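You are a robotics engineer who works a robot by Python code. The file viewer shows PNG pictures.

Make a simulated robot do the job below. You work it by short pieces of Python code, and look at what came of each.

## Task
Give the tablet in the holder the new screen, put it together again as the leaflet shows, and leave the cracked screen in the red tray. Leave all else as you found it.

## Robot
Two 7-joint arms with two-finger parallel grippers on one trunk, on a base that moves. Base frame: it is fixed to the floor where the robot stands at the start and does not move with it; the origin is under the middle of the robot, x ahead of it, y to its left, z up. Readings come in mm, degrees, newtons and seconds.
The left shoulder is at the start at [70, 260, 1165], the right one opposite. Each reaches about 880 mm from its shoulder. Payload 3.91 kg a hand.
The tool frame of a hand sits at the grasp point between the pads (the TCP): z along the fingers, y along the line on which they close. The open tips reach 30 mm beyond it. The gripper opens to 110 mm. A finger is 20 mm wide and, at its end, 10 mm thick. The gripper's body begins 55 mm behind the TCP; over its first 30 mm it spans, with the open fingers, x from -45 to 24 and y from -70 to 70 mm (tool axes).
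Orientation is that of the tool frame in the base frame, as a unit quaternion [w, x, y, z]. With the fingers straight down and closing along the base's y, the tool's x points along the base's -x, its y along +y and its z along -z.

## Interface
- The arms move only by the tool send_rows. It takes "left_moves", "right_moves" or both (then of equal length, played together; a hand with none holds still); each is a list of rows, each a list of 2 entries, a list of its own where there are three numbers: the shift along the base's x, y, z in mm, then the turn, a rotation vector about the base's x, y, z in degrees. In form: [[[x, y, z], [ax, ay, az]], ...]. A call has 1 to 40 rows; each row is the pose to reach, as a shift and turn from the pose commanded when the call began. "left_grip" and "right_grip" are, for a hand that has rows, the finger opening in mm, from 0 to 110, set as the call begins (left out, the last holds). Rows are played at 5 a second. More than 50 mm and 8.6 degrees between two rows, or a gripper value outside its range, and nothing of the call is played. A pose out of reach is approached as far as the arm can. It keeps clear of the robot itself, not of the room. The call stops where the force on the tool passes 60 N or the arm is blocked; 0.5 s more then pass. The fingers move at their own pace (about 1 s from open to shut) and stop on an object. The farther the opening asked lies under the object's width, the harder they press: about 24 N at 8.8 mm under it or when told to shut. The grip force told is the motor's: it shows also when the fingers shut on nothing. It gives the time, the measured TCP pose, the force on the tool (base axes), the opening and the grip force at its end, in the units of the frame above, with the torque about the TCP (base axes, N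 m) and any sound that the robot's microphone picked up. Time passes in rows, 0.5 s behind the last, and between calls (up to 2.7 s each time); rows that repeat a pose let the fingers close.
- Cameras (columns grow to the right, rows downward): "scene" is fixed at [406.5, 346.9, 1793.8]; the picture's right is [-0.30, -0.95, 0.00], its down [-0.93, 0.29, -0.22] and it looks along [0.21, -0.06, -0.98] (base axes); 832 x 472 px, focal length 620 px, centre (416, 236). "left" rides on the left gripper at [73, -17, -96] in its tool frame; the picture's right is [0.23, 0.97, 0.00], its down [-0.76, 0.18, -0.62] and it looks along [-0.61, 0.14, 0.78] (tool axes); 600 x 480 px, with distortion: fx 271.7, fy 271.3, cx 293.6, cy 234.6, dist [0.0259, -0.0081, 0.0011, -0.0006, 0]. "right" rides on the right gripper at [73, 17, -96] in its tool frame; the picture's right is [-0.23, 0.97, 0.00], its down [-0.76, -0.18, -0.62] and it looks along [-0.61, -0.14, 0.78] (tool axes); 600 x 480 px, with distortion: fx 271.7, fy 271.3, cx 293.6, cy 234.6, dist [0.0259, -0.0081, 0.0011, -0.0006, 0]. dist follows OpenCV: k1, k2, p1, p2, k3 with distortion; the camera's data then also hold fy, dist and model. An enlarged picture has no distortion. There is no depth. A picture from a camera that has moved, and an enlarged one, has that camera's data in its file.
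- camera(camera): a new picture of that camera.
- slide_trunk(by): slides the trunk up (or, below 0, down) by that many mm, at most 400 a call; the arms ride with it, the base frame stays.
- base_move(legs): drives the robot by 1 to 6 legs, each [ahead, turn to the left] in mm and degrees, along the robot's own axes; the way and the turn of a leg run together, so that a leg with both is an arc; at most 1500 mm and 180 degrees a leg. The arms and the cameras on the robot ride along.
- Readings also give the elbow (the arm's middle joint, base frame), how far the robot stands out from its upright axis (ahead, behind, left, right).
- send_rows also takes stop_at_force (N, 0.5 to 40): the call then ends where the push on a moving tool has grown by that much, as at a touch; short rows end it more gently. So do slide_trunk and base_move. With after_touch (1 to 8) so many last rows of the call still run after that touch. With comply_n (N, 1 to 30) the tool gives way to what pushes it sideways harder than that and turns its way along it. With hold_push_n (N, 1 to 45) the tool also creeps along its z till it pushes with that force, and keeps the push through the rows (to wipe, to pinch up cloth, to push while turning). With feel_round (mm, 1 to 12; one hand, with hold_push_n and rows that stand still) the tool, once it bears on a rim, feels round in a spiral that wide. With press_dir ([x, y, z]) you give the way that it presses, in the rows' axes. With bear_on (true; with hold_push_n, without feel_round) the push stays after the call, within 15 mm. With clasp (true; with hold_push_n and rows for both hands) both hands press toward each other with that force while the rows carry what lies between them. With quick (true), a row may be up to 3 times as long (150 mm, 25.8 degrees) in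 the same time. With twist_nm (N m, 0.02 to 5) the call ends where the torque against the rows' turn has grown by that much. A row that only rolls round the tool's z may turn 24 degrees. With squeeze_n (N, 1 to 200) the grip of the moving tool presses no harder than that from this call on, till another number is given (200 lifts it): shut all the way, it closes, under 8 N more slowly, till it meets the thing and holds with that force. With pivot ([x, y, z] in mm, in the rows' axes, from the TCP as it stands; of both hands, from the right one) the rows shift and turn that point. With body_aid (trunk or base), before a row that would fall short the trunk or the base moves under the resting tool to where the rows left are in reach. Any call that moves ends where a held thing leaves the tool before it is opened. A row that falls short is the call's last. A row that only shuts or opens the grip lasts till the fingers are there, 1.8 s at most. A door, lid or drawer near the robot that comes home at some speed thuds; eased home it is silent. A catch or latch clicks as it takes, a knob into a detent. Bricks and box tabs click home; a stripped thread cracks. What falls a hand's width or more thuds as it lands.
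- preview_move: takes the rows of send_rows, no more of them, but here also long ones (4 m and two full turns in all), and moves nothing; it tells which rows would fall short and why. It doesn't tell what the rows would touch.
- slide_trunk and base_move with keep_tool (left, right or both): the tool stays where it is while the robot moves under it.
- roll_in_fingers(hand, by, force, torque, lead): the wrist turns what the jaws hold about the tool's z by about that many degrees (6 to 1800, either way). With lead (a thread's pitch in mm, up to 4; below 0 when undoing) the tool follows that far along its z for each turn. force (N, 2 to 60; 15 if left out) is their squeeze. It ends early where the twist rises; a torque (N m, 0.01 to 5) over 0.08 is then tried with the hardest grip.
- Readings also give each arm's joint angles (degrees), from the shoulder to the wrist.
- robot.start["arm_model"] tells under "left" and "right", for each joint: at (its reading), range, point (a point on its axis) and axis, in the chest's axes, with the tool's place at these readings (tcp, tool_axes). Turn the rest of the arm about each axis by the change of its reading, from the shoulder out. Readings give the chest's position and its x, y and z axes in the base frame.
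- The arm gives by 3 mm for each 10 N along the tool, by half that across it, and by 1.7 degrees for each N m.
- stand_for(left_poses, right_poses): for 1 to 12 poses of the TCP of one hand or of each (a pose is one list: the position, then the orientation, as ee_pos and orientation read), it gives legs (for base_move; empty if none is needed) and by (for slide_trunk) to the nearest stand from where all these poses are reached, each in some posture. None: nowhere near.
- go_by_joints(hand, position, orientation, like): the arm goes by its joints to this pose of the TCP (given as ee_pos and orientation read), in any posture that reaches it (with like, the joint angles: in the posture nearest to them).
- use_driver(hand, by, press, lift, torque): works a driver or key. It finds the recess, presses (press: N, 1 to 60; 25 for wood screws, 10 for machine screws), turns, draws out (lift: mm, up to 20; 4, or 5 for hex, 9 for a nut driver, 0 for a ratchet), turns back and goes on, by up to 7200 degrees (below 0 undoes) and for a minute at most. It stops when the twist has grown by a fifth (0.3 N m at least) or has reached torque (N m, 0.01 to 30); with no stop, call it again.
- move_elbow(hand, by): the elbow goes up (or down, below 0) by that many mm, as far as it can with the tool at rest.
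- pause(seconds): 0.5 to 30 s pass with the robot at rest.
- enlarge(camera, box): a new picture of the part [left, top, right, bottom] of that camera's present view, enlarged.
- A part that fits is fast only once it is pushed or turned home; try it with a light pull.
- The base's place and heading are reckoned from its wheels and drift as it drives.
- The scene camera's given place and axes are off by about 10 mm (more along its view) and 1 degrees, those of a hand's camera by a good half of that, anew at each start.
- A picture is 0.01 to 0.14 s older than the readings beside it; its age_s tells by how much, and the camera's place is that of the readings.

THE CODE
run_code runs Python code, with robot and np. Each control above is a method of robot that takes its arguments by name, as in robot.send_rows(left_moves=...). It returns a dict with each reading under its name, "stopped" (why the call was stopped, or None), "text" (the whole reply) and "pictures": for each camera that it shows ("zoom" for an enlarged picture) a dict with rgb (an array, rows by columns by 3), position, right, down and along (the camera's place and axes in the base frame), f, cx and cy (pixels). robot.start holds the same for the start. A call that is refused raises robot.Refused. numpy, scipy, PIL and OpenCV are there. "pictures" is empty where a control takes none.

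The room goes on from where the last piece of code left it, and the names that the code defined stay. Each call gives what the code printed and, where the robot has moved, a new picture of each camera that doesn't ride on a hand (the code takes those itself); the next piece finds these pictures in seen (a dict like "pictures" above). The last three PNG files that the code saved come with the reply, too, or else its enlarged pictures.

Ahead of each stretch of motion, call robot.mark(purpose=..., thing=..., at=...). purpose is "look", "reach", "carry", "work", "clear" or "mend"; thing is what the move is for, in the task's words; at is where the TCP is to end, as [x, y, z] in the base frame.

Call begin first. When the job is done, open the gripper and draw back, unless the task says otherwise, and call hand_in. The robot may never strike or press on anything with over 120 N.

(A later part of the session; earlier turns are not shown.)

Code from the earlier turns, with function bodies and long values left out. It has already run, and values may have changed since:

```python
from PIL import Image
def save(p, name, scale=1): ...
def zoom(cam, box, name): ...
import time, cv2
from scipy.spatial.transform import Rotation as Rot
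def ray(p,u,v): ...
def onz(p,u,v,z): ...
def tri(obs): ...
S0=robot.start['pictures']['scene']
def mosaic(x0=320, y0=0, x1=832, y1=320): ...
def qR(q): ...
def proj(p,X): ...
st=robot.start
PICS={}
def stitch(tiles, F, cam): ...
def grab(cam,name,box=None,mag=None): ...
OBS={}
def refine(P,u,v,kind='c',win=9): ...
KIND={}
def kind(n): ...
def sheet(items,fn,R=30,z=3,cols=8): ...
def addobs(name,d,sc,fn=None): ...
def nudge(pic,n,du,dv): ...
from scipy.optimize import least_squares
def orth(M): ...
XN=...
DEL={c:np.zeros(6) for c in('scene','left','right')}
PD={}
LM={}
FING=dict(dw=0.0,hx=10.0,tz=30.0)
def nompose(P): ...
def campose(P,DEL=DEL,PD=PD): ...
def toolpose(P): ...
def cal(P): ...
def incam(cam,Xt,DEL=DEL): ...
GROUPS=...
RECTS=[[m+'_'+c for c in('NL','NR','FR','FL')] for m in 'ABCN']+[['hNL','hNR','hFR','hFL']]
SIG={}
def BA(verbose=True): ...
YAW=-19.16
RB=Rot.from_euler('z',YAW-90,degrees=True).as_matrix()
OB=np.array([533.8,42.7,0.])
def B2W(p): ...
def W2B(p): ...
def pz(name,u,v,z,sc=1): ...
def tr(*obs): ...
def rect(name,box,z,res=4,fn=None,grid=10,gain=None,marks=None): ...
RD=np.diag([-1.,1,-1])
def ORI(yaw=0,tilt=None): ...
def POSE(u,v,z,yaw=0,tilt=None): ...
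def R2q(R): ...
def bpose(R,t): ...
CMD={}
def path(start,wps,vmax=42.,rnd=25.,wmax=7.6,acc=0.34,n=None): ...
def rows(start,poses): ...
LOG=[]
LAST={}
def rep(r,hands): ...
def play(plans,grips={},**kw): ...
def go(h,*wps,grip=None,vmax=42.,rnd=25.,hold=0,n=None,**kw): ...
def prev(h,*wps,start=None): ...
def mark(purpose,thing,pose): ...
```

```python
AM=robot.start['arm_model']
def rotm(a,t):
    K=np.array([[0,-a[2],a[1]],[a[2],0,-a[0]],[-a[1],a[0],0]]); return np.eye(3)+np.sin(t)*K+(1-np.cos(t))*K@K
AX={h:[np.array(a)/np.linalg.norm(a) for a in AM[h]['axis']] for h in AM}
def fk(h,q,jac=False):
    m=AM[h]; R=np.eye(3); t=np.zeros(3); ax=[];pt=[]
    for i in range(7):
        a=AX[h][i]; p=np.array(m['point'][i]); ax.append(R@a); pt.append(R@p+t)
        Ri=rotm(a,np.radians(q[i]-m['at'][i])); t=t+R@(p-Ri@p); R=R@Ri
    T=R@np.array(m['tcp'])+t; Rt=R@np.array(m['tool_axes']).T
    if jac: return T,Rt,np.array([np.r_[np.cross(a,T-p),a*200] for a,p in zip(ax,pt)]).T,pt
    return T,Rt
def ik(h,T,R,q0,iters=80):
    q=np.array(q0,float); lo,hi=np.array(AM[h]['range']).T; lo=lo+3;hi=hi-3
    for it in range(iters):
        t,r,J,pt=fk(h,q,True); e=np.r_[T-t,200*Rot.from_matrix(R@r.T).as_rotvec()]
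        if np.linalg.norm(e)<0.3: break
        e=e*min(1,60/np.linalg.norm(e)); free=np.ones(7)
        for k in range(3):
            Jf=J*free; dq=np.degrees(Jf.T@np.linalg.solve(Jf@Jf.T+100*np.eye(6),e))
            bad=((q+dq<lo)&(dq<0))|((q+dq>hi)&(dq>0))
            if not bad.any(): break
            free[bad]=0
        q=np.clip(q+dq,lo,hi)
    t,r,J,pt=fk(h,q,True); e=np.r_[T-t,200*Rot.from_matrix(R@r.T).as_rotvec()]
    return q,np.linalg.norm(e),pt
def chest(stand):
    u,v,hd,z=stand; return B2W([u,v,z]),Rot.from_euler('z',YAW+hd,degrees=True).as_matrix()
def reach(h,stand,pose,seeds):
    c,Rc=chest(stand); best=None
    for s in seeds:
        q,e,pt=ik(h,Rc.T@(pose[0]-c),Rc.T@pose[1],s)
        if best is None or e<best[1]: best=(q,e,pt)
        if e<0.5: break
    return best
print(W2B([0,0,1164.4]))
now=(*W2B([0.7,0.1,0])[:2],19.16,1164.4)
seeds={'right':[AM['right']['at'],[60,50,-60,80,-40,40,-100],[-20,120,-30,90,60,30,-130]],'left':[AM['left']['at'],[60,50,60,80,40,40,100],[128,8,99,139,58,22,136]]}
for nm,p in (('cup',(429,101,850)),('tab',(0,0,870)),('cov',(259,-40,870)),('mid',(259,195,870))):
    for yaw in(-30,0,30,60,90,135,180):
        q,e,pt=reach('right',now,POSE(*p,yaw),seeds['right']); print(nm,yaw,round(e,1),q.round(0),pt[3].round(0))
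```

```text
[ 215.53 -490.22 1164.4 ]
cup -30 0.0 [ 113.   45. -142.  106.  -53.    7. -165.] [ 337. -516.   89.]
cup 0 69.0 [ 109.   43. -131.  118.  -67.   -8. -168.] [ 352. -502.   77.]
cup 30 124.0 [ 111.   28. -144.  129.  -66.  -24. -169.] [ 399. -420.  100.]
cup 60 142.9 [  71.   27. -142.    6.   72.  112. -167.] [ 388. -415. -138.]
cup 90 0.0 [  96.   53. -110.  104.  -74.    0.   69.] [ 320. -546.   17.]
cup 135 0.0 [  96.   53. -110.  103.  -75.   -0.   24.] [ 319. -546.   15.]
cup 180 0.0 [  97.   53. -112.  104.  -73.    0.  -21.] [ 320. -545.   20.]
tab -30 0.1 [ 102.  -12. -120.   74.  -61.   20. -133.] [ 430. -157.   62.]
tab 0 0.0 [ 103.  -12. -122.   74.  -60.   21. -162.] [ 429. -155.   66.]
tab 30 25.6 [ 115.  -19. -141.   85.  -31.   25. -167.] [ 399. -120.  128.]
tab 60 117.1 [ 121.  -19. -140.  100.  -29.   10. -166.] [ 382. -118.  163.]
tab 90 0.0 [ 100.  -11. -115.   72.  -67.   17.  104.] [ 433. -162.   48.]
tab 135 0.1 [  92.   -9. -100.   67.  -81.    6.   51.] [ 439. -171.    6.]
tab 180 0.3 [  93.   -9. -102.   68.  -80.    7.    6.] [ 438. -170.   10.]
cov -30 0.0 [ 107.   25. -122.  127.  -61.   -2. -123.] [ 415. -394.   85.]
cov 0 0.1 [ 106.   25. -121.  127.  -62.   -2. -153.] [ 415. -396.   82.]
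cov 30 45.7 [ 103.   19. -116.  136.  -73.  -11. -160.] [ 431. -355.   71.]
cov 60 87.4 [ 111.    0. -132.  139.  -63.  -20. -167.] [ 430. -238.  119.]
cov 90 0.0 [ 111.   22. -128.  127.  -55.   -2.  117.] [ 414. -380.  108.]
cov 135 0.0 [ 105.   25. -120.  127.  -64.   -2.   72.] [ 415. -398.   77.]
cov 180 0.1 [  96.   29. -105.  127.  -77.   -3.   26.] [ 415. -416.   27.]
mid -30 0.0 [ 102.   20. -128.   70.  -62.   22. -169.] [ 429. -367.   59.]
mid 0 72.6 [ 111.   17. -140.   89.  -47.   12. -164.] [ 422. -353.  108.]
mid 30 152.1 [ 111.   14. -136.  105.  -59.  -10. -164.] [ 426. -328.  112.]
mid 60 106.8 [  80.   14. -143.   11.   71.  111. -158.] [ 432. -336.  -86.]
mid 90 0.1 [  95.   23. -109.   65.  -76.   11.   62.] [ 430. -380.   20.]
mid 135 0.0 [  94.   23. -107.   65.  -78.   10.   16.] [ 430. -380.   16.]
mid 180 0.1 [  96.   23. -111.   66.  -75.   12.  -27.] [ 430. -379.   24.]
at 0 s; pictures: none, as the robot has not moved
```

```python
print('tray',[pz('S0',u,v,828,.4).round(0) for u,v in((722,50),(997,62),(997,236),(718,222))])
print('side table',pz('S0',376,722,798,.4),pz('S0',390,850,798,.4), 'edge',pz('S0',1000,746,798,.4))
print('base front',[W2B(onz(cal(dict(S0,cam='scene')),600,378,z)) for z in(100,200,300)])
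Rt=dict(cup=(429,101,850),cov=(259,-38,870),mid=(259,195,870),tab=(0,0,900),bat=(-76,150,870),new=(-226,-25,900),tray=(-40,315,900))
Lt=dict(drv=(-346,-16,990),sc1=(-70,50,930),sc2=(75,50,930),strip=(224,44,930),b1=(80,150,845),c1=(259,92,845),c2=(289,44,845))
sR=[[100,0,-115,72,-67,17,-60],[20,100,-30,90,60,30,-60]]; sL=[[100,0,115,72,67,17,60],[20,100,30,90,-60,30,60]]
for stand in [(60,-350,0,1164),(60,-350,0,1080),(0,-340,0,1080),(20,-340,15,1080),(100,-340,15,1080),(60,-320,0,1080),(120,-350,19,1100)]:
    a={k:reach('right',stand,POSE(*p,-90),sR) for k,p in Rt.items()}; b={k:reach('left',stand,POSE(*p,90),sL) for k,p in Lt.items()}
    print(stand,'R',{k:(round(v[1]),round(v[0][3])) for k,v in a.items()},'\n    L',{k:(round(v[1]),round(v[0][3])) for k,v in b.items()})
```

```text
tray [array([-140.,  385.,  828.]), array([ 58., 385., 828.]), array([ 55., 249., 828.]), array([-141.,  251.,  828.])]
side table [-360.94 -106.4   798.  ] [-346.23 -190.26  798.  ] edge [  58.01 -104.8   798.  ]
base front [array([ 252.67, -209.6 ,  100.  ]), array([ 222.89, -209.75,  200.  ]), array([ 193.11, -209.9 ,  300.  ])]
(60, -350, 0, 1164) R {'cup': (0, 115), 'cov': (27, 140), 'mid': (0, 97), 'tab': (0, 111), 'bat': (26, 72), 'new': (127, 96), 'tray': (52, 44)} 
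    L {'drv': (0, 141), 'sc1': (116, 141), 'sc2': (214, 141), 'strip': (262, 10), 'b1': (109, 15), 'c1': (304, 8), 'c2': (314, 5)}
(60, -350, 0, 1080) R {'cup': (0, 119), 'cov': (69, 131), 'mid': (0, 99), 'tab': (0, 112), 'bat': (27, 75), 'new': (102, 92), 'tray': (58, 53)} 
    L {'drv': (0, 138), 'sc1': (119, 139), 'sc2': (217, 140), 'strip': (281, 7), 'b1': (143, 18), 'c1': (267, 12), 'c2': (298, 7)}
(0, -340, 0, 1080) R {'cup': (0, 116), 'cov': (53, 140), 'mid': (0, 102), 'tab': (0, 124), 'bat': (0, 81), 'new': (86, 100), 'tray': (39, 60)} 
    L {'drv': (10, 140), 'sc1': (166, 141), 'sc2': (331, 11), 'strip': (314, 12), 'b1': (170, 12), 'c1': (325, 5), 'c2': (378, 7)}
(20, -340, 15, 1080) R {'cup': (0, 129), 'cov': (115, 135), 'mid': (0, 118), 'tab': (0, 136), 'bat': (0, 97), 'new': (14, 92), 'tray': (0, 58)} 
    L {'drv': (35, 129), 'sc1': (292, 47), 'sc2': (319, 14), 'strip': (413, 11), 'b1': (232, 15), 'c1': (424, 16), 'c2': (486, 11)}
(100, -340, 15, 1080) R {'cup': (0, 136), 'cov': (97, 140), 'mid': (0, 116), 'tab': (0, 120), 'bat': (0, 79), 'new': (92, 95), 'tray': (5, 27)} 
    L {'drv': (0, 124), 'sc1': (159, 124), 'sc2': (282, 15), 'strip': (335, 5), 'b1': (165, 5), 'c1': (381, 12), 'c2': (381, 15)}
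(60, -320, 0, 1080) R {'cup': (0, 125), 'cov': (86, 137), 'mid': (0, 106), 'tab': (0, 117), 'bat': (12, 77), 'new': (121, 97), 'tray': (48, 54)} 
    L {'drv': (6, 140), 'sc1': (118, 141), 'sc2': (216, 141), 'strip': (313, 12), 'b1': (167, 17), 'c1': (255, 6), 'c2': (318, 5)}
(120, -350, 19, 1100) R {'cup': (0, 138), 'cov': (90, 140), 'mid': (0, 117), 'tab': (0, 119), 'bat': (0, 78), 'new': (69, 86), 'tray': (4, 28)} 
    L {'drv': (0, 117), 'sc1': (214, 50), 'sc2': (265, 13), 'strip': (330, 5), 'b1': (167, 11), 'c1': (419, 5), 'c2': (386, 7)}
at 0 s; pictures: none, as the robot has not moved
```

```python
def rotv(a,t):
    K=np.array([[0,-a[2],a[1]],[a[2],0,-a[0]],[-a[1],a[0],0]]); return np.eye(3)+np.sin(t)[:,None,None]*K+(1-np.cos(t))[:,None,None]*(K@K)
def sample(h,N=1500000,mg=4):
    m=AM[h]; lo,hi=np.array(m['range']).T; rng=np.random.default_rng(0)
    q=rng.uniform(lo[:4]+mg,hi[:4]-mg,(N,4)); R=np.tile(np.eye(3),(N,1,1)); t=np.zeros((N,3))
    for i in range(4):
        p=np.array(m['point'][i]); 
        if i==3: el=R@p+t
        Ri=rotv(AX[h][i],np.radians(q[:,i]-m['at'][i])); t=t+np.einsum('nij,nj->ni',R,p-Ri@p); R=R@Ri
    W=R@np.array(m['point'][5])+t
    d=np.einsum('nji,j->ni',R,np.array([0,0,-1.]))  # wanted tool z in the frame before joint 5
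    a5=AX[h][4];a6=AX[h][5]; z0=np.array(m['tool_axes'][2]); out=[]
    # angle of z0 from a5 about a6
    th0=np.arctan2(np.cross(a5,z0)@a6,a5@z0); th=np.arccos(np.clip(d@a5,-1,1)); e0=np.cross(a6,a5)
    for sg in(1,-1):
        q6=m['at'][5]+np.degrees(sg*th-th0); q6=(q6+180)%360-180
        dp=(d-np.outer(d@a5,a5))*sg; q5=m['at'][4]+np.degrees(np.arctan2(np.cross(e0,dp)@a5,dp@e0)); q5=(q5+180)%360-180
        ok=(abs(q5)<84-mg)&(abs(q6)<115-mg); out.append(np.c_[q,q5,q6,W,el][ok])
    return np.vstack(out)
for h in AM: print(h,AX[h][4]@AX[h][5],AX[h][5]@np.array(AM[h]['tool_axes'][2]), np.linalg.norm(np.cross(np.array(AM[h]['point'][5])-AM[h]['point'][4],AX[h][4])))
for q in ([0,0,0,2,0,0,0],[0,0,0,90,0,0,0],[90,0,0,90,0,0,0],[0,90,0,90,0,0,0],[0,0,0,2,45,0,0],[0,0,0,2,0,45,0]):
    T,R,J,pt=fk('right',q,True); print(q,T.round(),np.array(pt).round().tolist(),R[:,2].round(2),(J[3:,4]/200).round(2),(J[3:,5]/200).round(2))
```

```text
left 4.210363484134086e-06 1.1930758164117115e-05 77.57760241991357
right 8.64026138576509e-06 -2.1529633461110583e-05 77.56783459466892
[0, 0, 0, 2, 0, 0, 0] [  87. -260. -879.] [[70.0, -188.0, 0.0], [70.0, -260.0, 0.0], [70.0, -260.0, -113.0], [101.0, -260.0, -378.0], [78.0, -260.0, -611.0], [81.0, -260.0, -689.0], [83.0, -260.0, -744.0]] [ 0.04  0.   -1.  ] [-1.   -0.   -0.04] [ 0. -1. -0.]
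[0, 0, 0, 90, 0, 0, 0] [ 600. -260. -409.] [[70.0, -188.0, 0.0], [70.0, -260.0, 0.0], [70.0, -260.0, -113.0], [101.0, -260.0, -378.0], [333.0, -260.0, -409.0], [410.0, -260.0, -409.0], [465.0, -260.0, -409.0]] [1. 0. 0.] [ 0.  0. -1.] [ 0. -1. -0.]
[90, 0, 0, 90, 0, 0, 0] [ 479. -260.  531.] [[70.0, -188.0, 0.0], [70.0, -260.0, 0.0], [183.0, -260.0, 0.0], [448.0, -260.0, 31.0], [479.0, -260.0, 263.0], [479.0, -260.0, 341.0], [479.0, -260.0, 396.0]] [-0.  0.  1.] [1. 0. 0.] [ 0. -1. -0.]
[0, 90, 0, 90, 0, 0, 0] [ 600. -670.    0.] [[70.0, -188.0, 0.0], [70.0, -260.0, 0.0], [70.0, -374.0, 0.0], [101.0, -639.0, 0.0], [333.0, -670.0, 0.0], [410.0, -670.0, 0.0], [465.0, -670.0, 0.0]] [ 1.  0. -0.] [ 0. -1. -0.] [-0. -0.  1.]
[0, 0, 0, 2, 45, 0, 0] [  85. -449. -800.] [[70.0, -188.0, 0.0], [70.0, -260.0, 0.0], [70.0, -260.0, -113.0], [101.0, -260.0, -378.0], [78.0, -260.0, -611.0], [80.0, -315.0, -666.0], [81.0, -354.0, -705.0]] [ 0.02 -0.71 -0.71] [-1.   -0.   -0.04] [-0.02 -0.71  0.71]
[0, 0, 0, 2, 0, 45, 0] [ 220. -260. -818.] [[70.0, -188.0, 0.0], [70.0, -260.0, 0.0], [70.0, -260.0, -113.0], [101.0, -260.0, -378.0], [78.0, -260.0, -611.0], [81.0, -260.0, -689.0], [121.0, -260.0, -726.0]] [ 0.73  0.   -0.68] [-1.   -0.   -0.04] [ 0. -1. -0.]
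at 0 s; pictures: none, as the robot has not moved
```

```python
def sample(h,N=2000000,mg=4):
    m=AM[h]; lo,hi=np.array(m['range']).T; rng=np.random.default_rng(0)
    q=rng.uniform(lo[:4]+mg,hi[:4]-mg,(N,4)); R=np.tile(np.eye(3),(N,1,1)); t=np.zeros((N,3))
    for i in range(4):
        p=np.array(m['point'][i]); 
        if i==3: el=R@p+t
        Ri=rotv(AX[h][i],np.radians(q[:,i]-m['at'][i])); t=t+np.einsum('nij,nj->ni',R,p-Ri@p); R=R@Ri
    d=np.einsum('nji,j->ni',R,np.array([0,0,-1.]))
    a5=AX[h][4];a6=AX[h][5]; z0=np.array(m['tool_axes'][2]); out=[]
    th0=np.arctan2(np.cross(a5,z0)@a6,a5@z0); th=np.arccos(np.clip(d@a5,-1,1)); e0=np.cross(a6,a5)
    for sg in(1,-1):
        q6=m['at'][5]+np.degrees(sg*th-th0); q6=(q6+180)%360-180
        dp=(d-np.outer(d@a5,a5))*sg; q5=m['at'][4]+np.degrees(np.arctan2(np.cross(e0,dp)@a5,dp@e0)); q5=(q5+180)%360-180
        ok=(abs(q5)<84-mg)&(abs(q6)<115-mg)
        p=np.array(m['point'][4]); W=np.einsum('nij,nj->ni',R[ok],rotv(a5,np.radians(q5[ok]-m['at'][4]))@(np.array(m['point'][5])-p)+p)+t[ok]
        out.append(np.c_[q[ok],q5[ok],q6[ok],W-[0,0,190],el[ok]])
    return np.vstack(out)
SM={h:sample(h) for h in AM}
try:
    import matplotlib; print('mpl')
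except Exception as e: print(e)
ims=[]
for z in(-500,-420,-340,-260,-180,-100):
    im=np.full((450,600,3),255,np.uint8); s=SM['right']; s=s[abs(s[:,8]-z)<12]
    for r_ in s:
        col=(0,0,255) if r_[5]<55 and r_[5]>-55 else (255,120,0)
        if r_[2]>0 : col=(0,170,0)
        cv2.circle(im,(int(200-r_[7]/2),int(450-r_[6]/2)),1,col,-1)
    for g in range(0,900,100): cv2.line(im,(0,450-g//2),(600,450-g//2),(150,150,150),1); cv2.putText(im,str(g),(0,450-g//2),0,.4,(0,0,0))
    for g in range(-800,401,100): cv2.line(im,(200-g//2,0),(200-g//2,450),(150,150,150),1); cv2.putText(im,str(g),(200-g//2,445),0,.35,(0,0,0))
    cv2.putText(im,'z %d'%z,(480,20),0,.7,(0,0,0),2); ims.append(im)
Image.fromarray(np.vstack([np.hstack(ims[:3]),np.hstack(ims[3:])])).save('a.png')
```

```text
No module named 'matplotlib'
at 0 s; pictures: a.png
```

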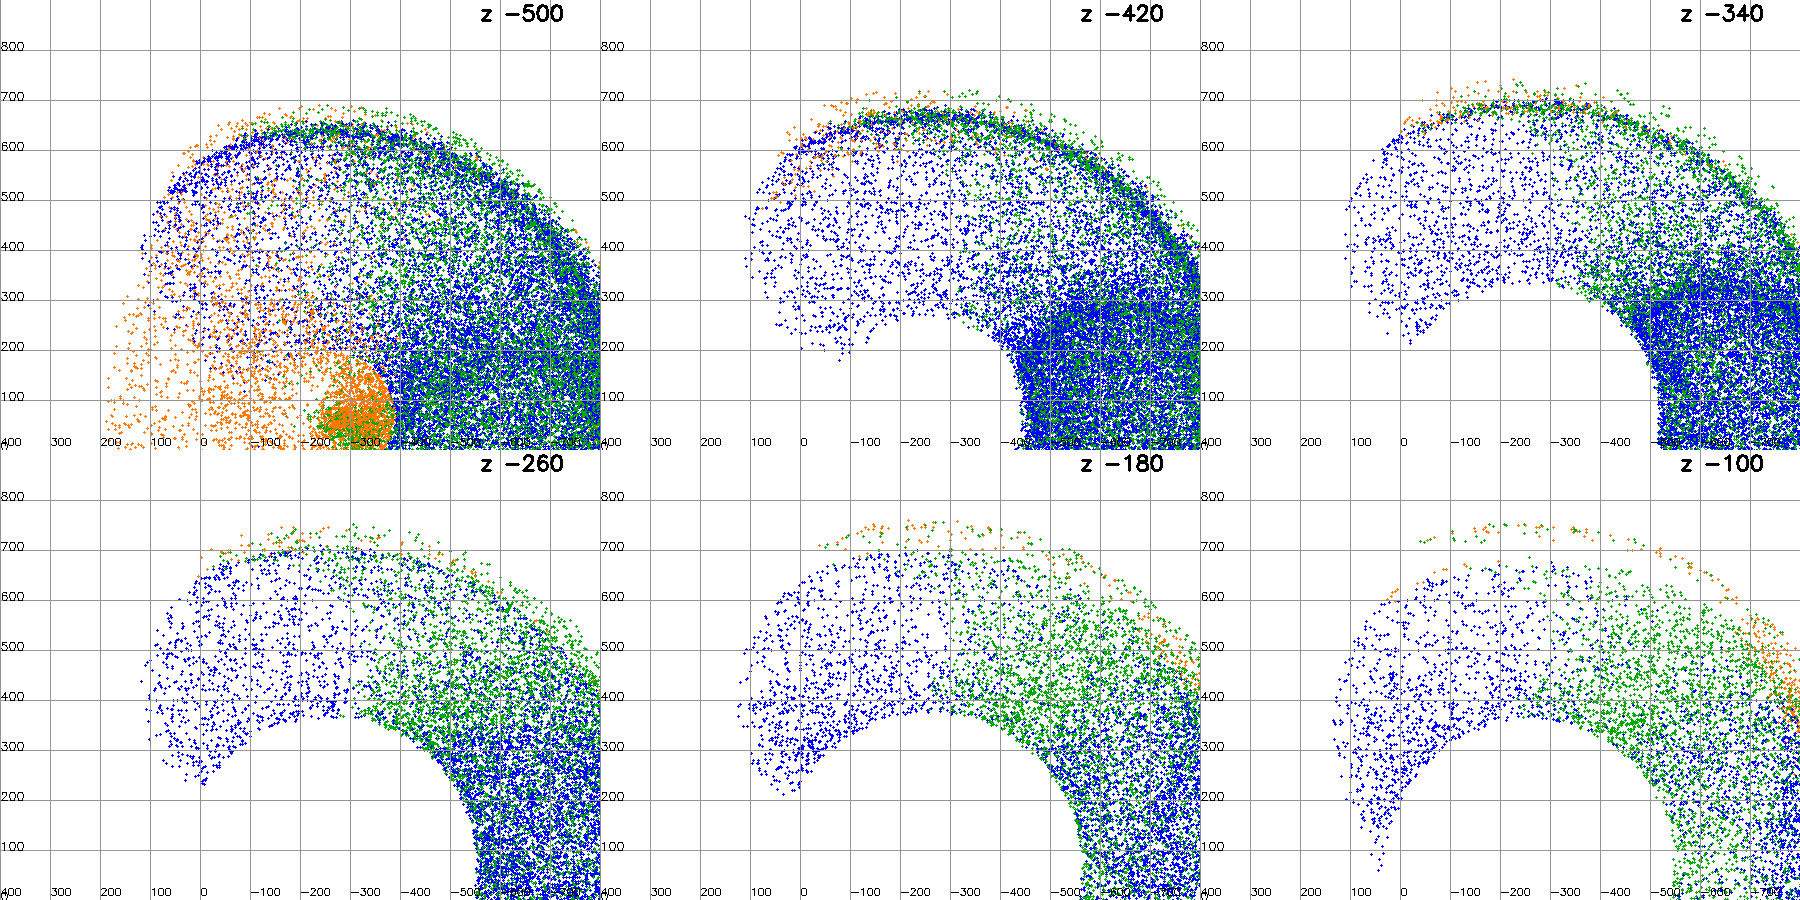

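```python
prev('right',POSE(290,-40,980,-35),POSE(412,101,925,-90),POSE(429,101,840,-90),POSE(429,101,900,-90),POSE(200,40,900,-90),POSE(0,0,900,-90),POSE(0,0,860,-90),POSE(259,-38,900,-90),POSE(259,-38,850,-90))
```

```text
every row is in reach
at 0 s; pictures: scene
```

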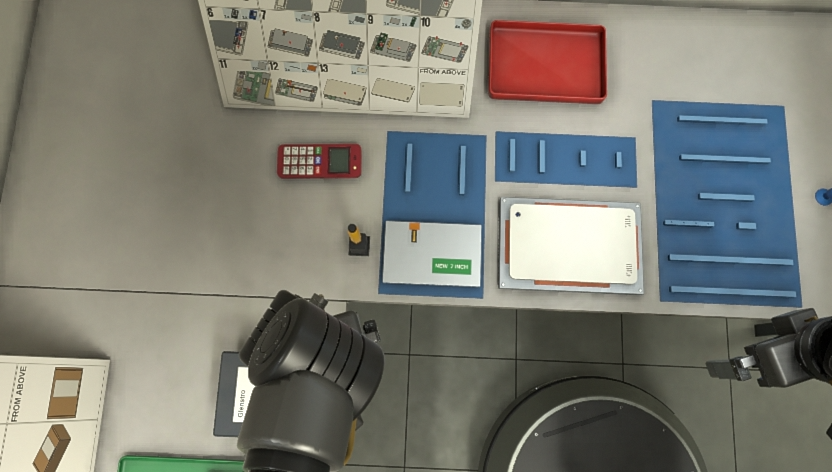

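```python
p=POSE(410,101,925,-90); mark('reach','suction cup',p)
r=go('right',p,grip=60)
print(r['right_joint angles'],r['chest position'])
P=grab('right','R1',box=[0,0,600,340]); P['w']=r['right_grip_width']
print(bpose(*toolpose(P)))
save(P,'a.png',0.6)
```

```text
right at [410.   101.49 925.9  -89.9    0.07   0.09] cmd [410. 101. 925. -90.   0.   0.] F [-0.1 -0.9  0.3] T [0.03 0.02 0.04] w 59.7 gf 0.0
 t 4.0 stopped: None ["right joints allow a turn about the tool's z of: [280.0, -70.0]"]
[116.3, 47.9, -126.6, 107.7, -69.0, 11.6, -104.5] [-0.1, 0.6, 1162.7]
[409.68 101.64 926.69 -89.93  -0.07   0.18]
at 4 s; pictures: scene, a.png
```

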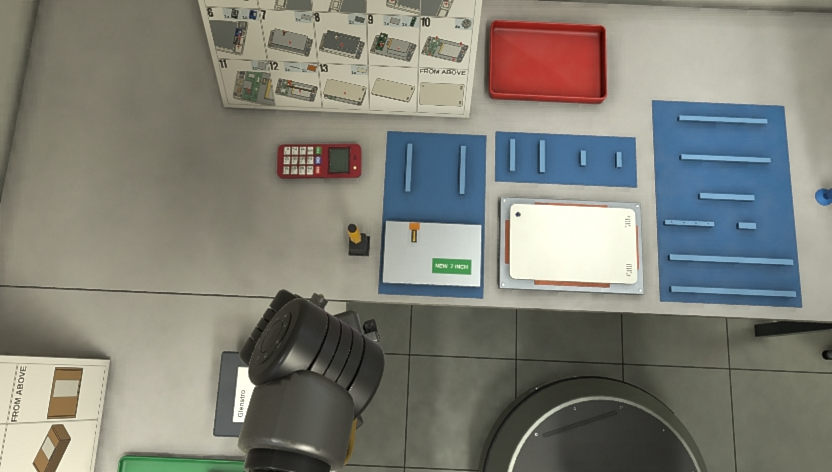

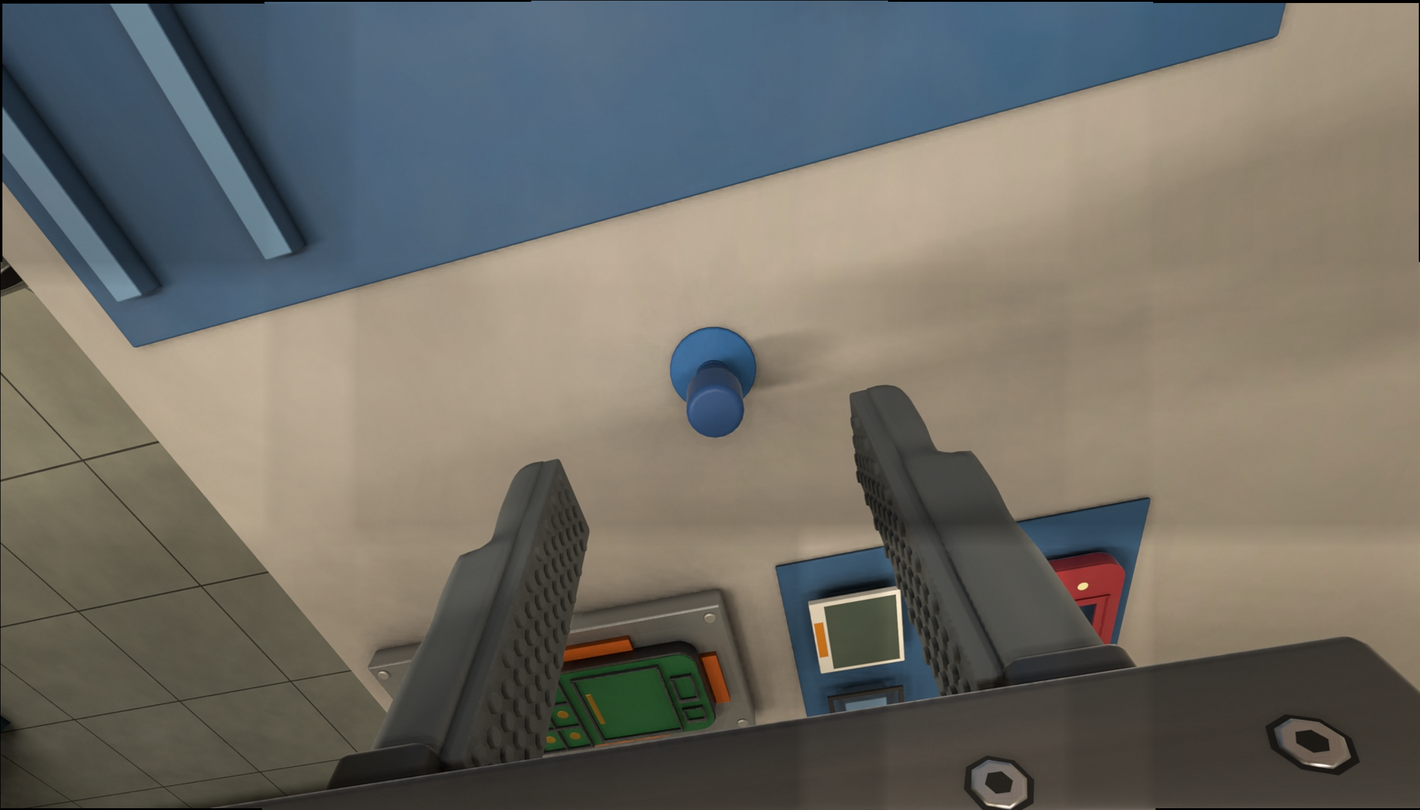

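```python
addobs('R1',dict(C_NR=(135,348),C_FR=(1278,36),Fpm=(558,459),Fmm=(590,532),Fpp=(850,393),r1a=(116,302),r1b=(143,295),r2a=(267,260),r2b=(294,252)),0.6,'b.png')
addobs('S0',dict(r1a=(1453.5,712),r1b=(1452,700),r2a=(1447,635),r2b=(1445.5,623),r1c=(1155,699),r1d=(1154.5,687),r2c=(1152,623),r2d=(1151.5,611)),0.4,'c.png')
z=zoom('right',[250,120,350,200],'a.png'); z['cam']='right'; z['name']='R1'; PICS['R1z']=z
```

```text
at 4 s; pictures: b.png, c.png, a.png
```

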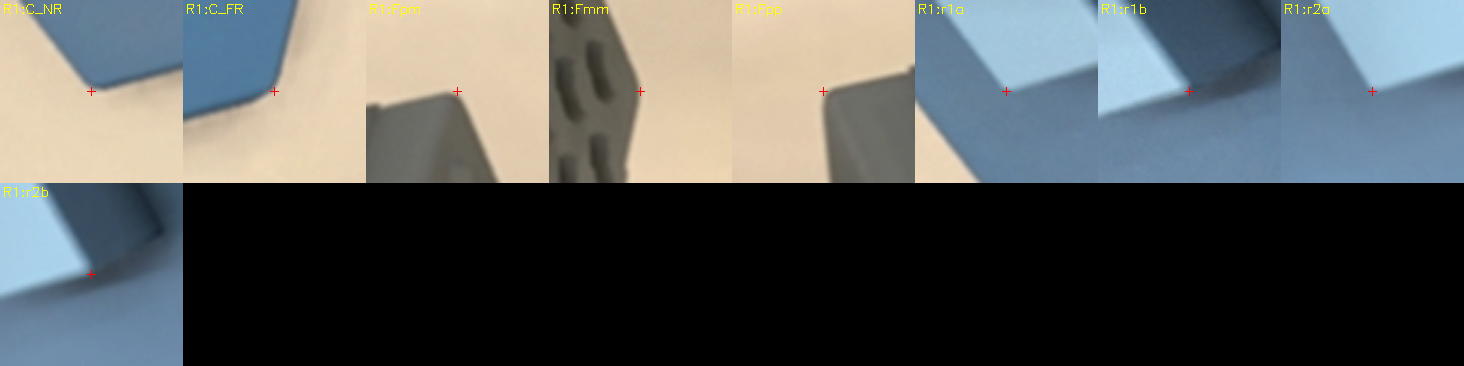

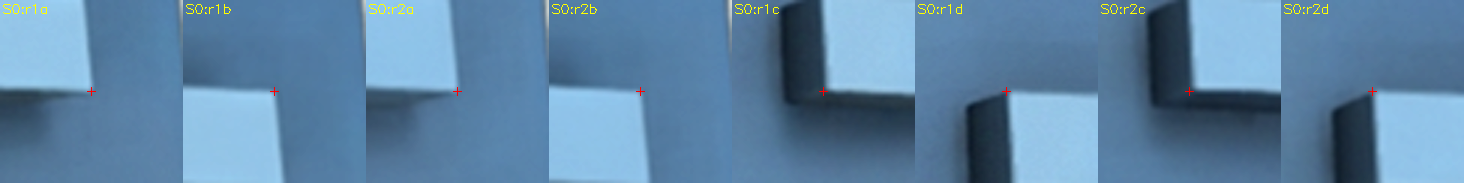

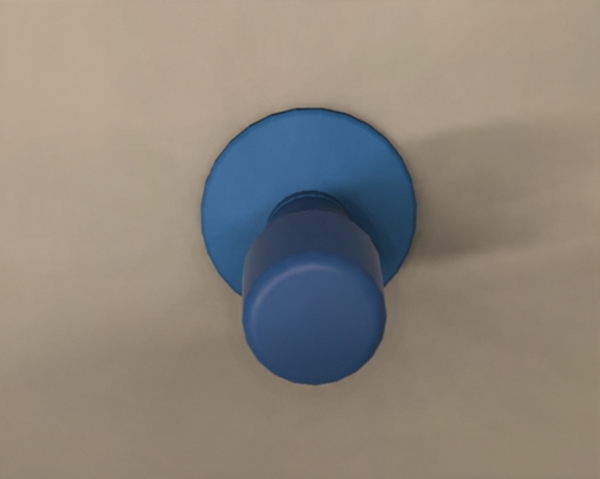

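```python
addobs('R0',dict(r1a=(350,436),r1b=(347,423),r1c=(721,466),r1d=(723,454),r2c=(710,542),r2d=(712,530),r2a=(371,517)),0.6,'b.png')
# in R0 the upper edge of the light face is the near edge
def swap(p,a,b): OBS[(p,a)],OBS[(p,b)]=OBS[(p,b)],OBS[(p,a)]
swap('R0','r1a','r1b');swap('R0','r1c','r1d');swap('R0','r2c','r2d'); OBS[('R0','r2b')]=OBS.pop(('R0','r2a'))
GROUPS.append(['r%d%s'%(i,c) for i in(1,2) for c in 'abcd'])
BA()
for n in ['C_NR','C_NL','hNL','hFR','s1','s4','r1a','r1b','r1c','r2a','r2b']: print(n,W2B(LM[n]))
def circ(name,pts,z,sc=1):
    Q=np.array([pz(name,u,v,z,sc)[:2] for u,v in pts]); A=np.c_[2*Q,np.ones(len(Q))]; s=np.linalg.lstsq(A,(Q**2).sum(1),rcond=None)[0]
    return s[:2],2*np.sqrt(s[2]+s[0]**2+s[1]**2)
zt=W2B(LM['C_NR'])[2]-1
print('table',zt,'cup',circ('R1z',[(201,208),(308,107),(417,208),(241,294),(384,288),(232,139),(384,137)],zt+1))
for z in(835,840,845,850): print(z,circ('R1z',[(242,318),(386,315),(315,385),(263,365),(366,364)],z))
```

```text
scene [-4.6  -7.26 -2.22 -0.26  0.24 -0.58] +- [2.1  2.12 1.63 0.12 0.11 0.08]
left [ 0.09  2.97 -3.7  -0.5  -0.46 -0.18] +- [0.47 0.61 1.13 0.18 0.14 0.11]
right [-2.58 -0.91  5.5   0.01 -0.29  0.58] +- [0.35 0.5  1.03 0.15 0.11 0.09]
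L0 [-0.03 -0.12  0.24 -0.03 -0.03 -0.01]
R0 [-0.08  0.1   0.03  0.03  0.02 -0.01]
R1 [ 0.09  0.01 -0.28  0.01 -0.02 -0.01]
{'dw': np.float64(0.8492286708589364), 'hx': np.float64(9.788241977725692), 'tz': np.float64(30.0204513877116)} rms 0.42
[]
C_NR [373.32 -87.12 801.3 ]
C_NL [143.89 -86.76 801.28]
hNL [-110.58  -71.26  812.69]
hFR [109.3   68.18 812.71]
s1 [164.12  43.12 812.32]
s4 [224.    42.97 812.32]
r1a [358.35 -71.44 811.73]
r1b [358.45 -62.7  811.73]
r1c [158.93 -71.18 811.72]
r2a [358.5  -19.53 811.75]
r2b [358.63 -10.81 811.73]
table 800.304707039584 cup (array([427.27, 100.76]), np.float64(29.874540208437548))
835 (array([426.47, 100.79]), np.float64(17.450470722336405))
840 (array([424.09, 101.19]), np.float64(16.97248589319513))
845 (array([421.7 , 101.59]), np.float64(16.494501063984057))
850 (array([419.32, 101.98]), np.float64(16.016516234837315))
at 4 s; pictures: b.png
```

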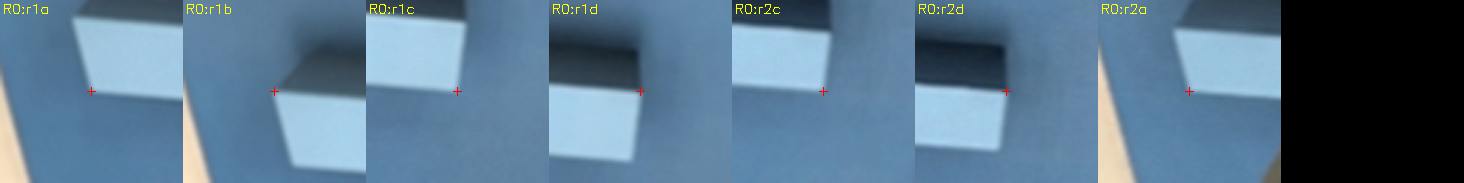

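```python
def sync(h,name): CMD[h]=(toolpose(PICS[name])[1],CMD[h][1])
sync('right','R1')
CUP0=np.array([427.3,100.8]); ZT=800.3
p=POSE(*CUP0,ZT+40,-90); mark('reach','suction cup',p)
r=go('right',POSE(*CUP0,885,-90),p,grip=34,vmax=25)
P=grab('right','R2',box=[150,40,450,280]); P['w']=r['right_grip_width']; print(bpose(*toolpose(P)))
save(P,'a.png')
```

```text
right at [426.95  99.01 839.2  -89.9    0.07   0.09] cmd [427.3 100.8 840.3 -90.    0.    0. ] F [ 0.3  0.2 -0.3] T [ 0.01 -0.01  0.02] w 33.4 gf 0.1
 t 5.7 stopped: None ["right joints allow a turn about the tool's z of: [280.0, -60.0]"]
[427.15 101.24 839.81 -89.92  -0.05   0.09]
at 6 s; pictures: scene, a.png
```

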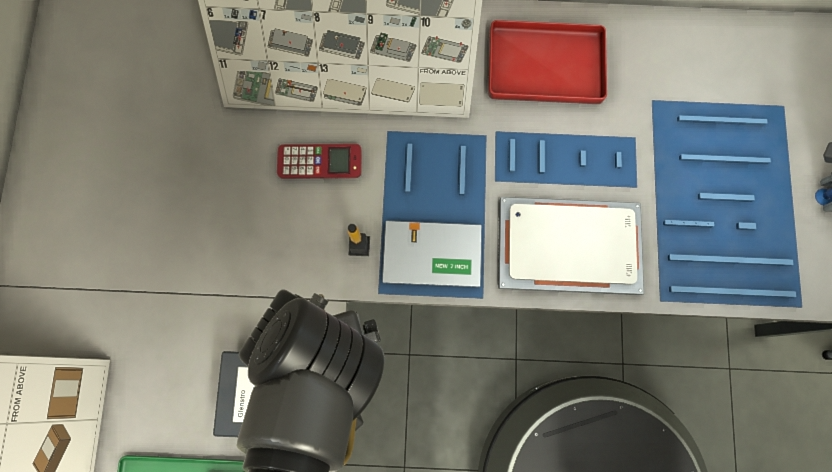

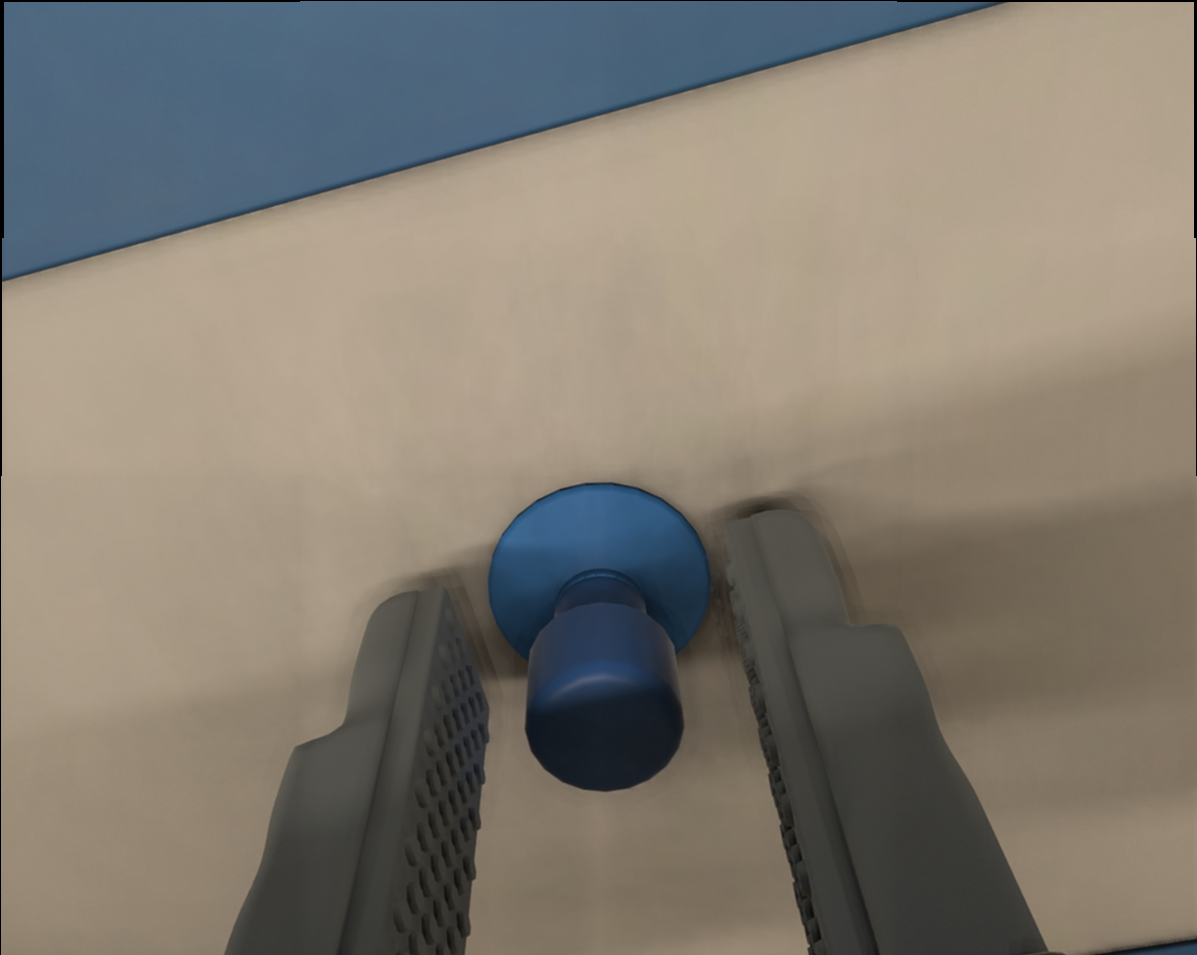

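```python
addobs('R2',dict(Fpm=(444,586),Fmm=(490,712),Fpp=(726,521)),1)
print('cup',circ('R2',[(489,583),(600,483),(711,582),(528,661),(677,654),(521,513),(679,513)],ZT+1))
for z in(830,833,836): print(z,circ('R2',[(526,722),(683,720),(605,791),(548,771),(661,771)],z))
r=go('right',CMD['right'],grip=0,hold=2)
mark('carry','suction cup',POSE(*CUP0,ZT+48,-90))
r=go('right',POSE(*CUP0,ZT+48,-90),vmax=4,stop_at_force=6)
```

```text
cup (array([427.07, 101.44]), np.float64(29.92257047893538))
830 (array([429.35, 100.95]), np.float64(18.07439591882535))
833 (array([427.19, 101.36]), np.float64(17.536616906470098))
836 (array([425.03, 101.77]), np.float64(16.99883789407828))
right at [426.92  99.11 839.   -89.9   -0.03   0.16] cmd [427.3 100.8 840.3 -90.    0.    0. ] F [-0.2  0.3 -0.3] T [-0.04 -0.01  0.02] w 16.4 gf 23.9
 t 6.7 stopped: None ["right joints allow a turn about the tool's z of: [280.0, -60.0]"]
right at [427.52  99.21 847.4  -89.9    0.07   0.09] cmd [427.3 100.8 848.3 -90.    0.    0. ] F [ 0.5 -0.  -0.8] T [ 0.   -0.01  0.01] w 16.4 gf 23.3
 t 8.0 stopped: None ["right joints allow a turn about the tool's z of: [280.0, -60.0]"]
at 8 s; pictures: scene
```

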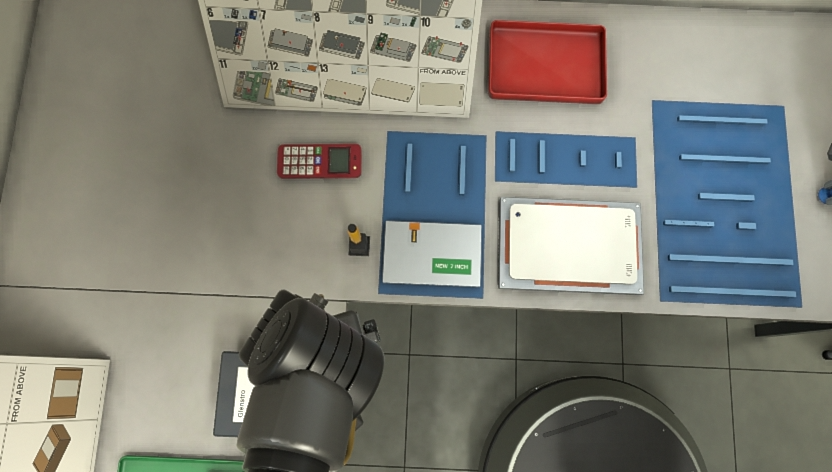

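```python
p=POSE(-0.5,-1.5,895,-90); mark('carry','suction cup to the back cover',p)
r=go('right',POSE(415,98,895,-90),p,rnd=40)
print(r['right_joint angles'],r['chest position'])
P=grab('right','R3',box=[0,0,600,330]); P['w']=r['right_grip_width']; print(bpose(*toolpose(P)))
save(P,'a.png',0.6)
```

```text
right at [  2.25  -2.82 893.1  -89.9   -0.09   0.07] cmd [ -0.5  -1.5 895.  -90.    0.    0. ] F [-0.3  0.2  0.4] T [ 0.06  0.02 -0.04] w 16.4 gf 23.6
 t 11.3 stopped: None ["right joints allow a turn about the tool's z of: [250.0, -120.0]"]
[101.0, -9.9, -111.9, 73.2, -70.0, 17.2, -76.9] [-0.6, -0.5, 1165.4]
[  0.65  -2.67 893.71 -89.89  -0.06   0.09]
at 11 s; pictures: scene, a.png
```

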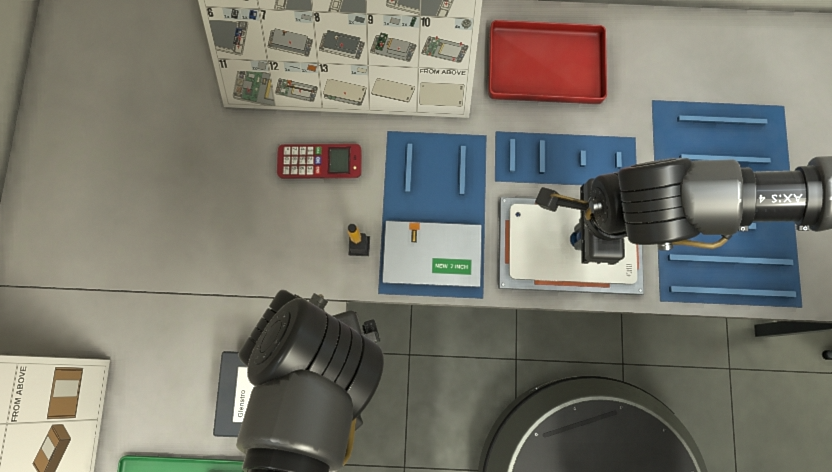

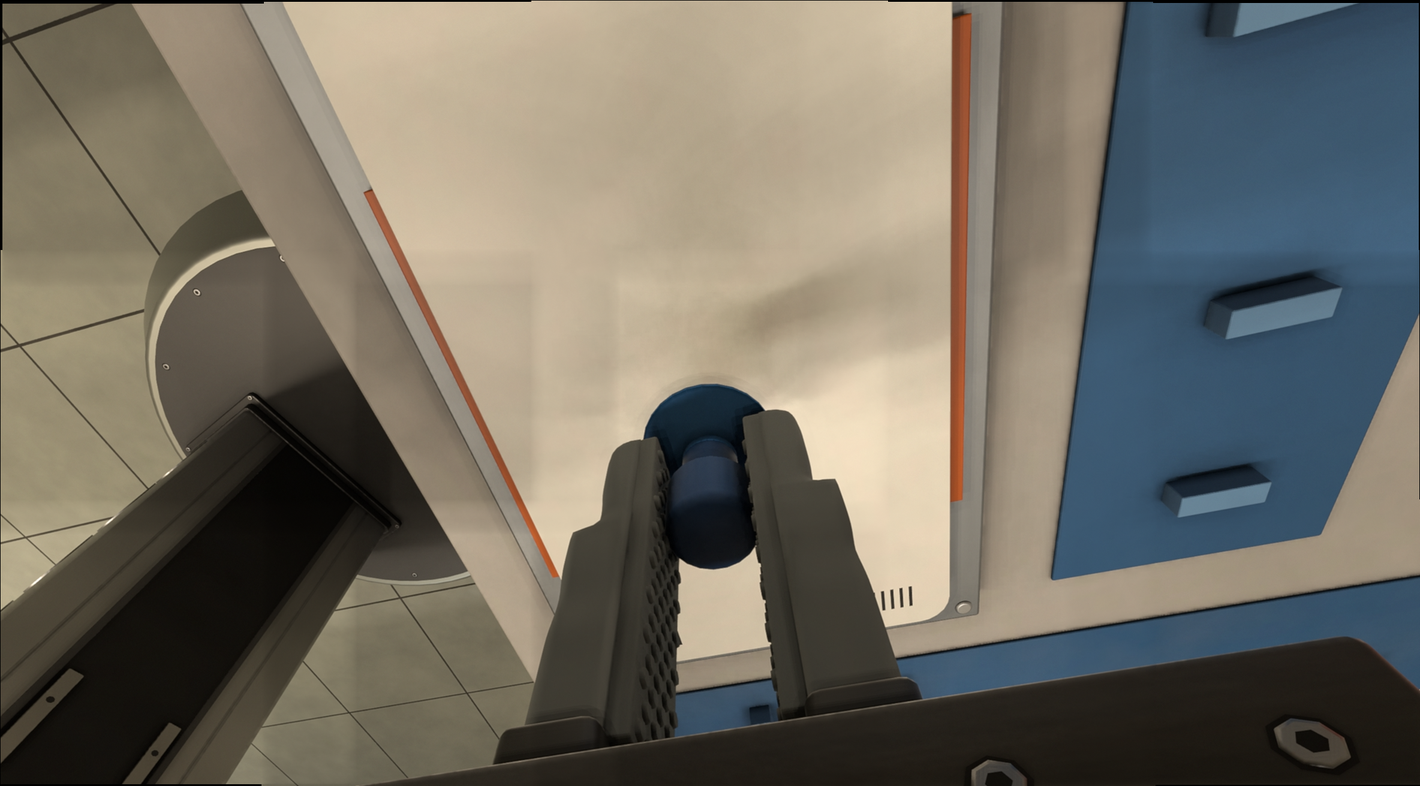

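```python
def b2pix(name,X): return proj(cal(PICS[name]),B2W(X))
RAILS=dict(A1=(-274.5,-266.5,78,162),A2=(-184.5,-176.5,78,162),B1=(-101.5,-93.5,122,178),B2=(-51.5,-43,122,178),B3=(18,26,136.5,162.5),B4=(78,86,136.5,162.5),
 C6=(187.5,337.5,225.5,233.5),C5=(187.5,337.5,155.5,163.5),C4=(215,305.5,88,96.5),C3=(276,304,39,49))
d={}
for k,(u0,u1,v0,v1) in RAILS.items():
    for c,(u,v) in zip('abcd',((u1,v0),(u1,v1),(u0,v0),(u0,v1))):
        n='r'+k+c; X=[u-0.8-u*0.004,v-1.2-v*.002,811.7]; d[n]=tuple(b2pix('S0',X)[0]); LM[n]=B2W(X); GROUPS[-1].append(n); KIND[n]=('c',6)
d.update({k:tuple(np.array(v)/0.4) for k,v in dict(oFL=(827,486),oFR=(1002.5,493),oNL=(827,683),oNR=(1007,690),oLN=(756,631),oLF=(756.5,528),oRF=(1073.5,542),oRN=(1077,646)).items()})
for k in d:
    if k[0]=='o': KIND[k]=('c',5)
addobs('S0',d,1,'a.png')
addobs('R3',dict(B_NR=(1052,579),B_FR=(1321,534),hFR=(963.5,607),rB3a=(1228,339),rB3b=(1333,317),rB3c=(1229,313),rB3d=(1342,287),rB4a=(1179,517),rB4b=(1265,503),rB4c=(1180,497),rB4d=(1272,481),rB2a=(1234,35),
  oFL=(972,14),oFR=(962,500),oNL=(364,193),oNR=(553,577),Fpm=(657,437),Fpp=(743,417)),0.6,'b.png')
```

```text
at 11 s; pictures: a.png, b.png
```

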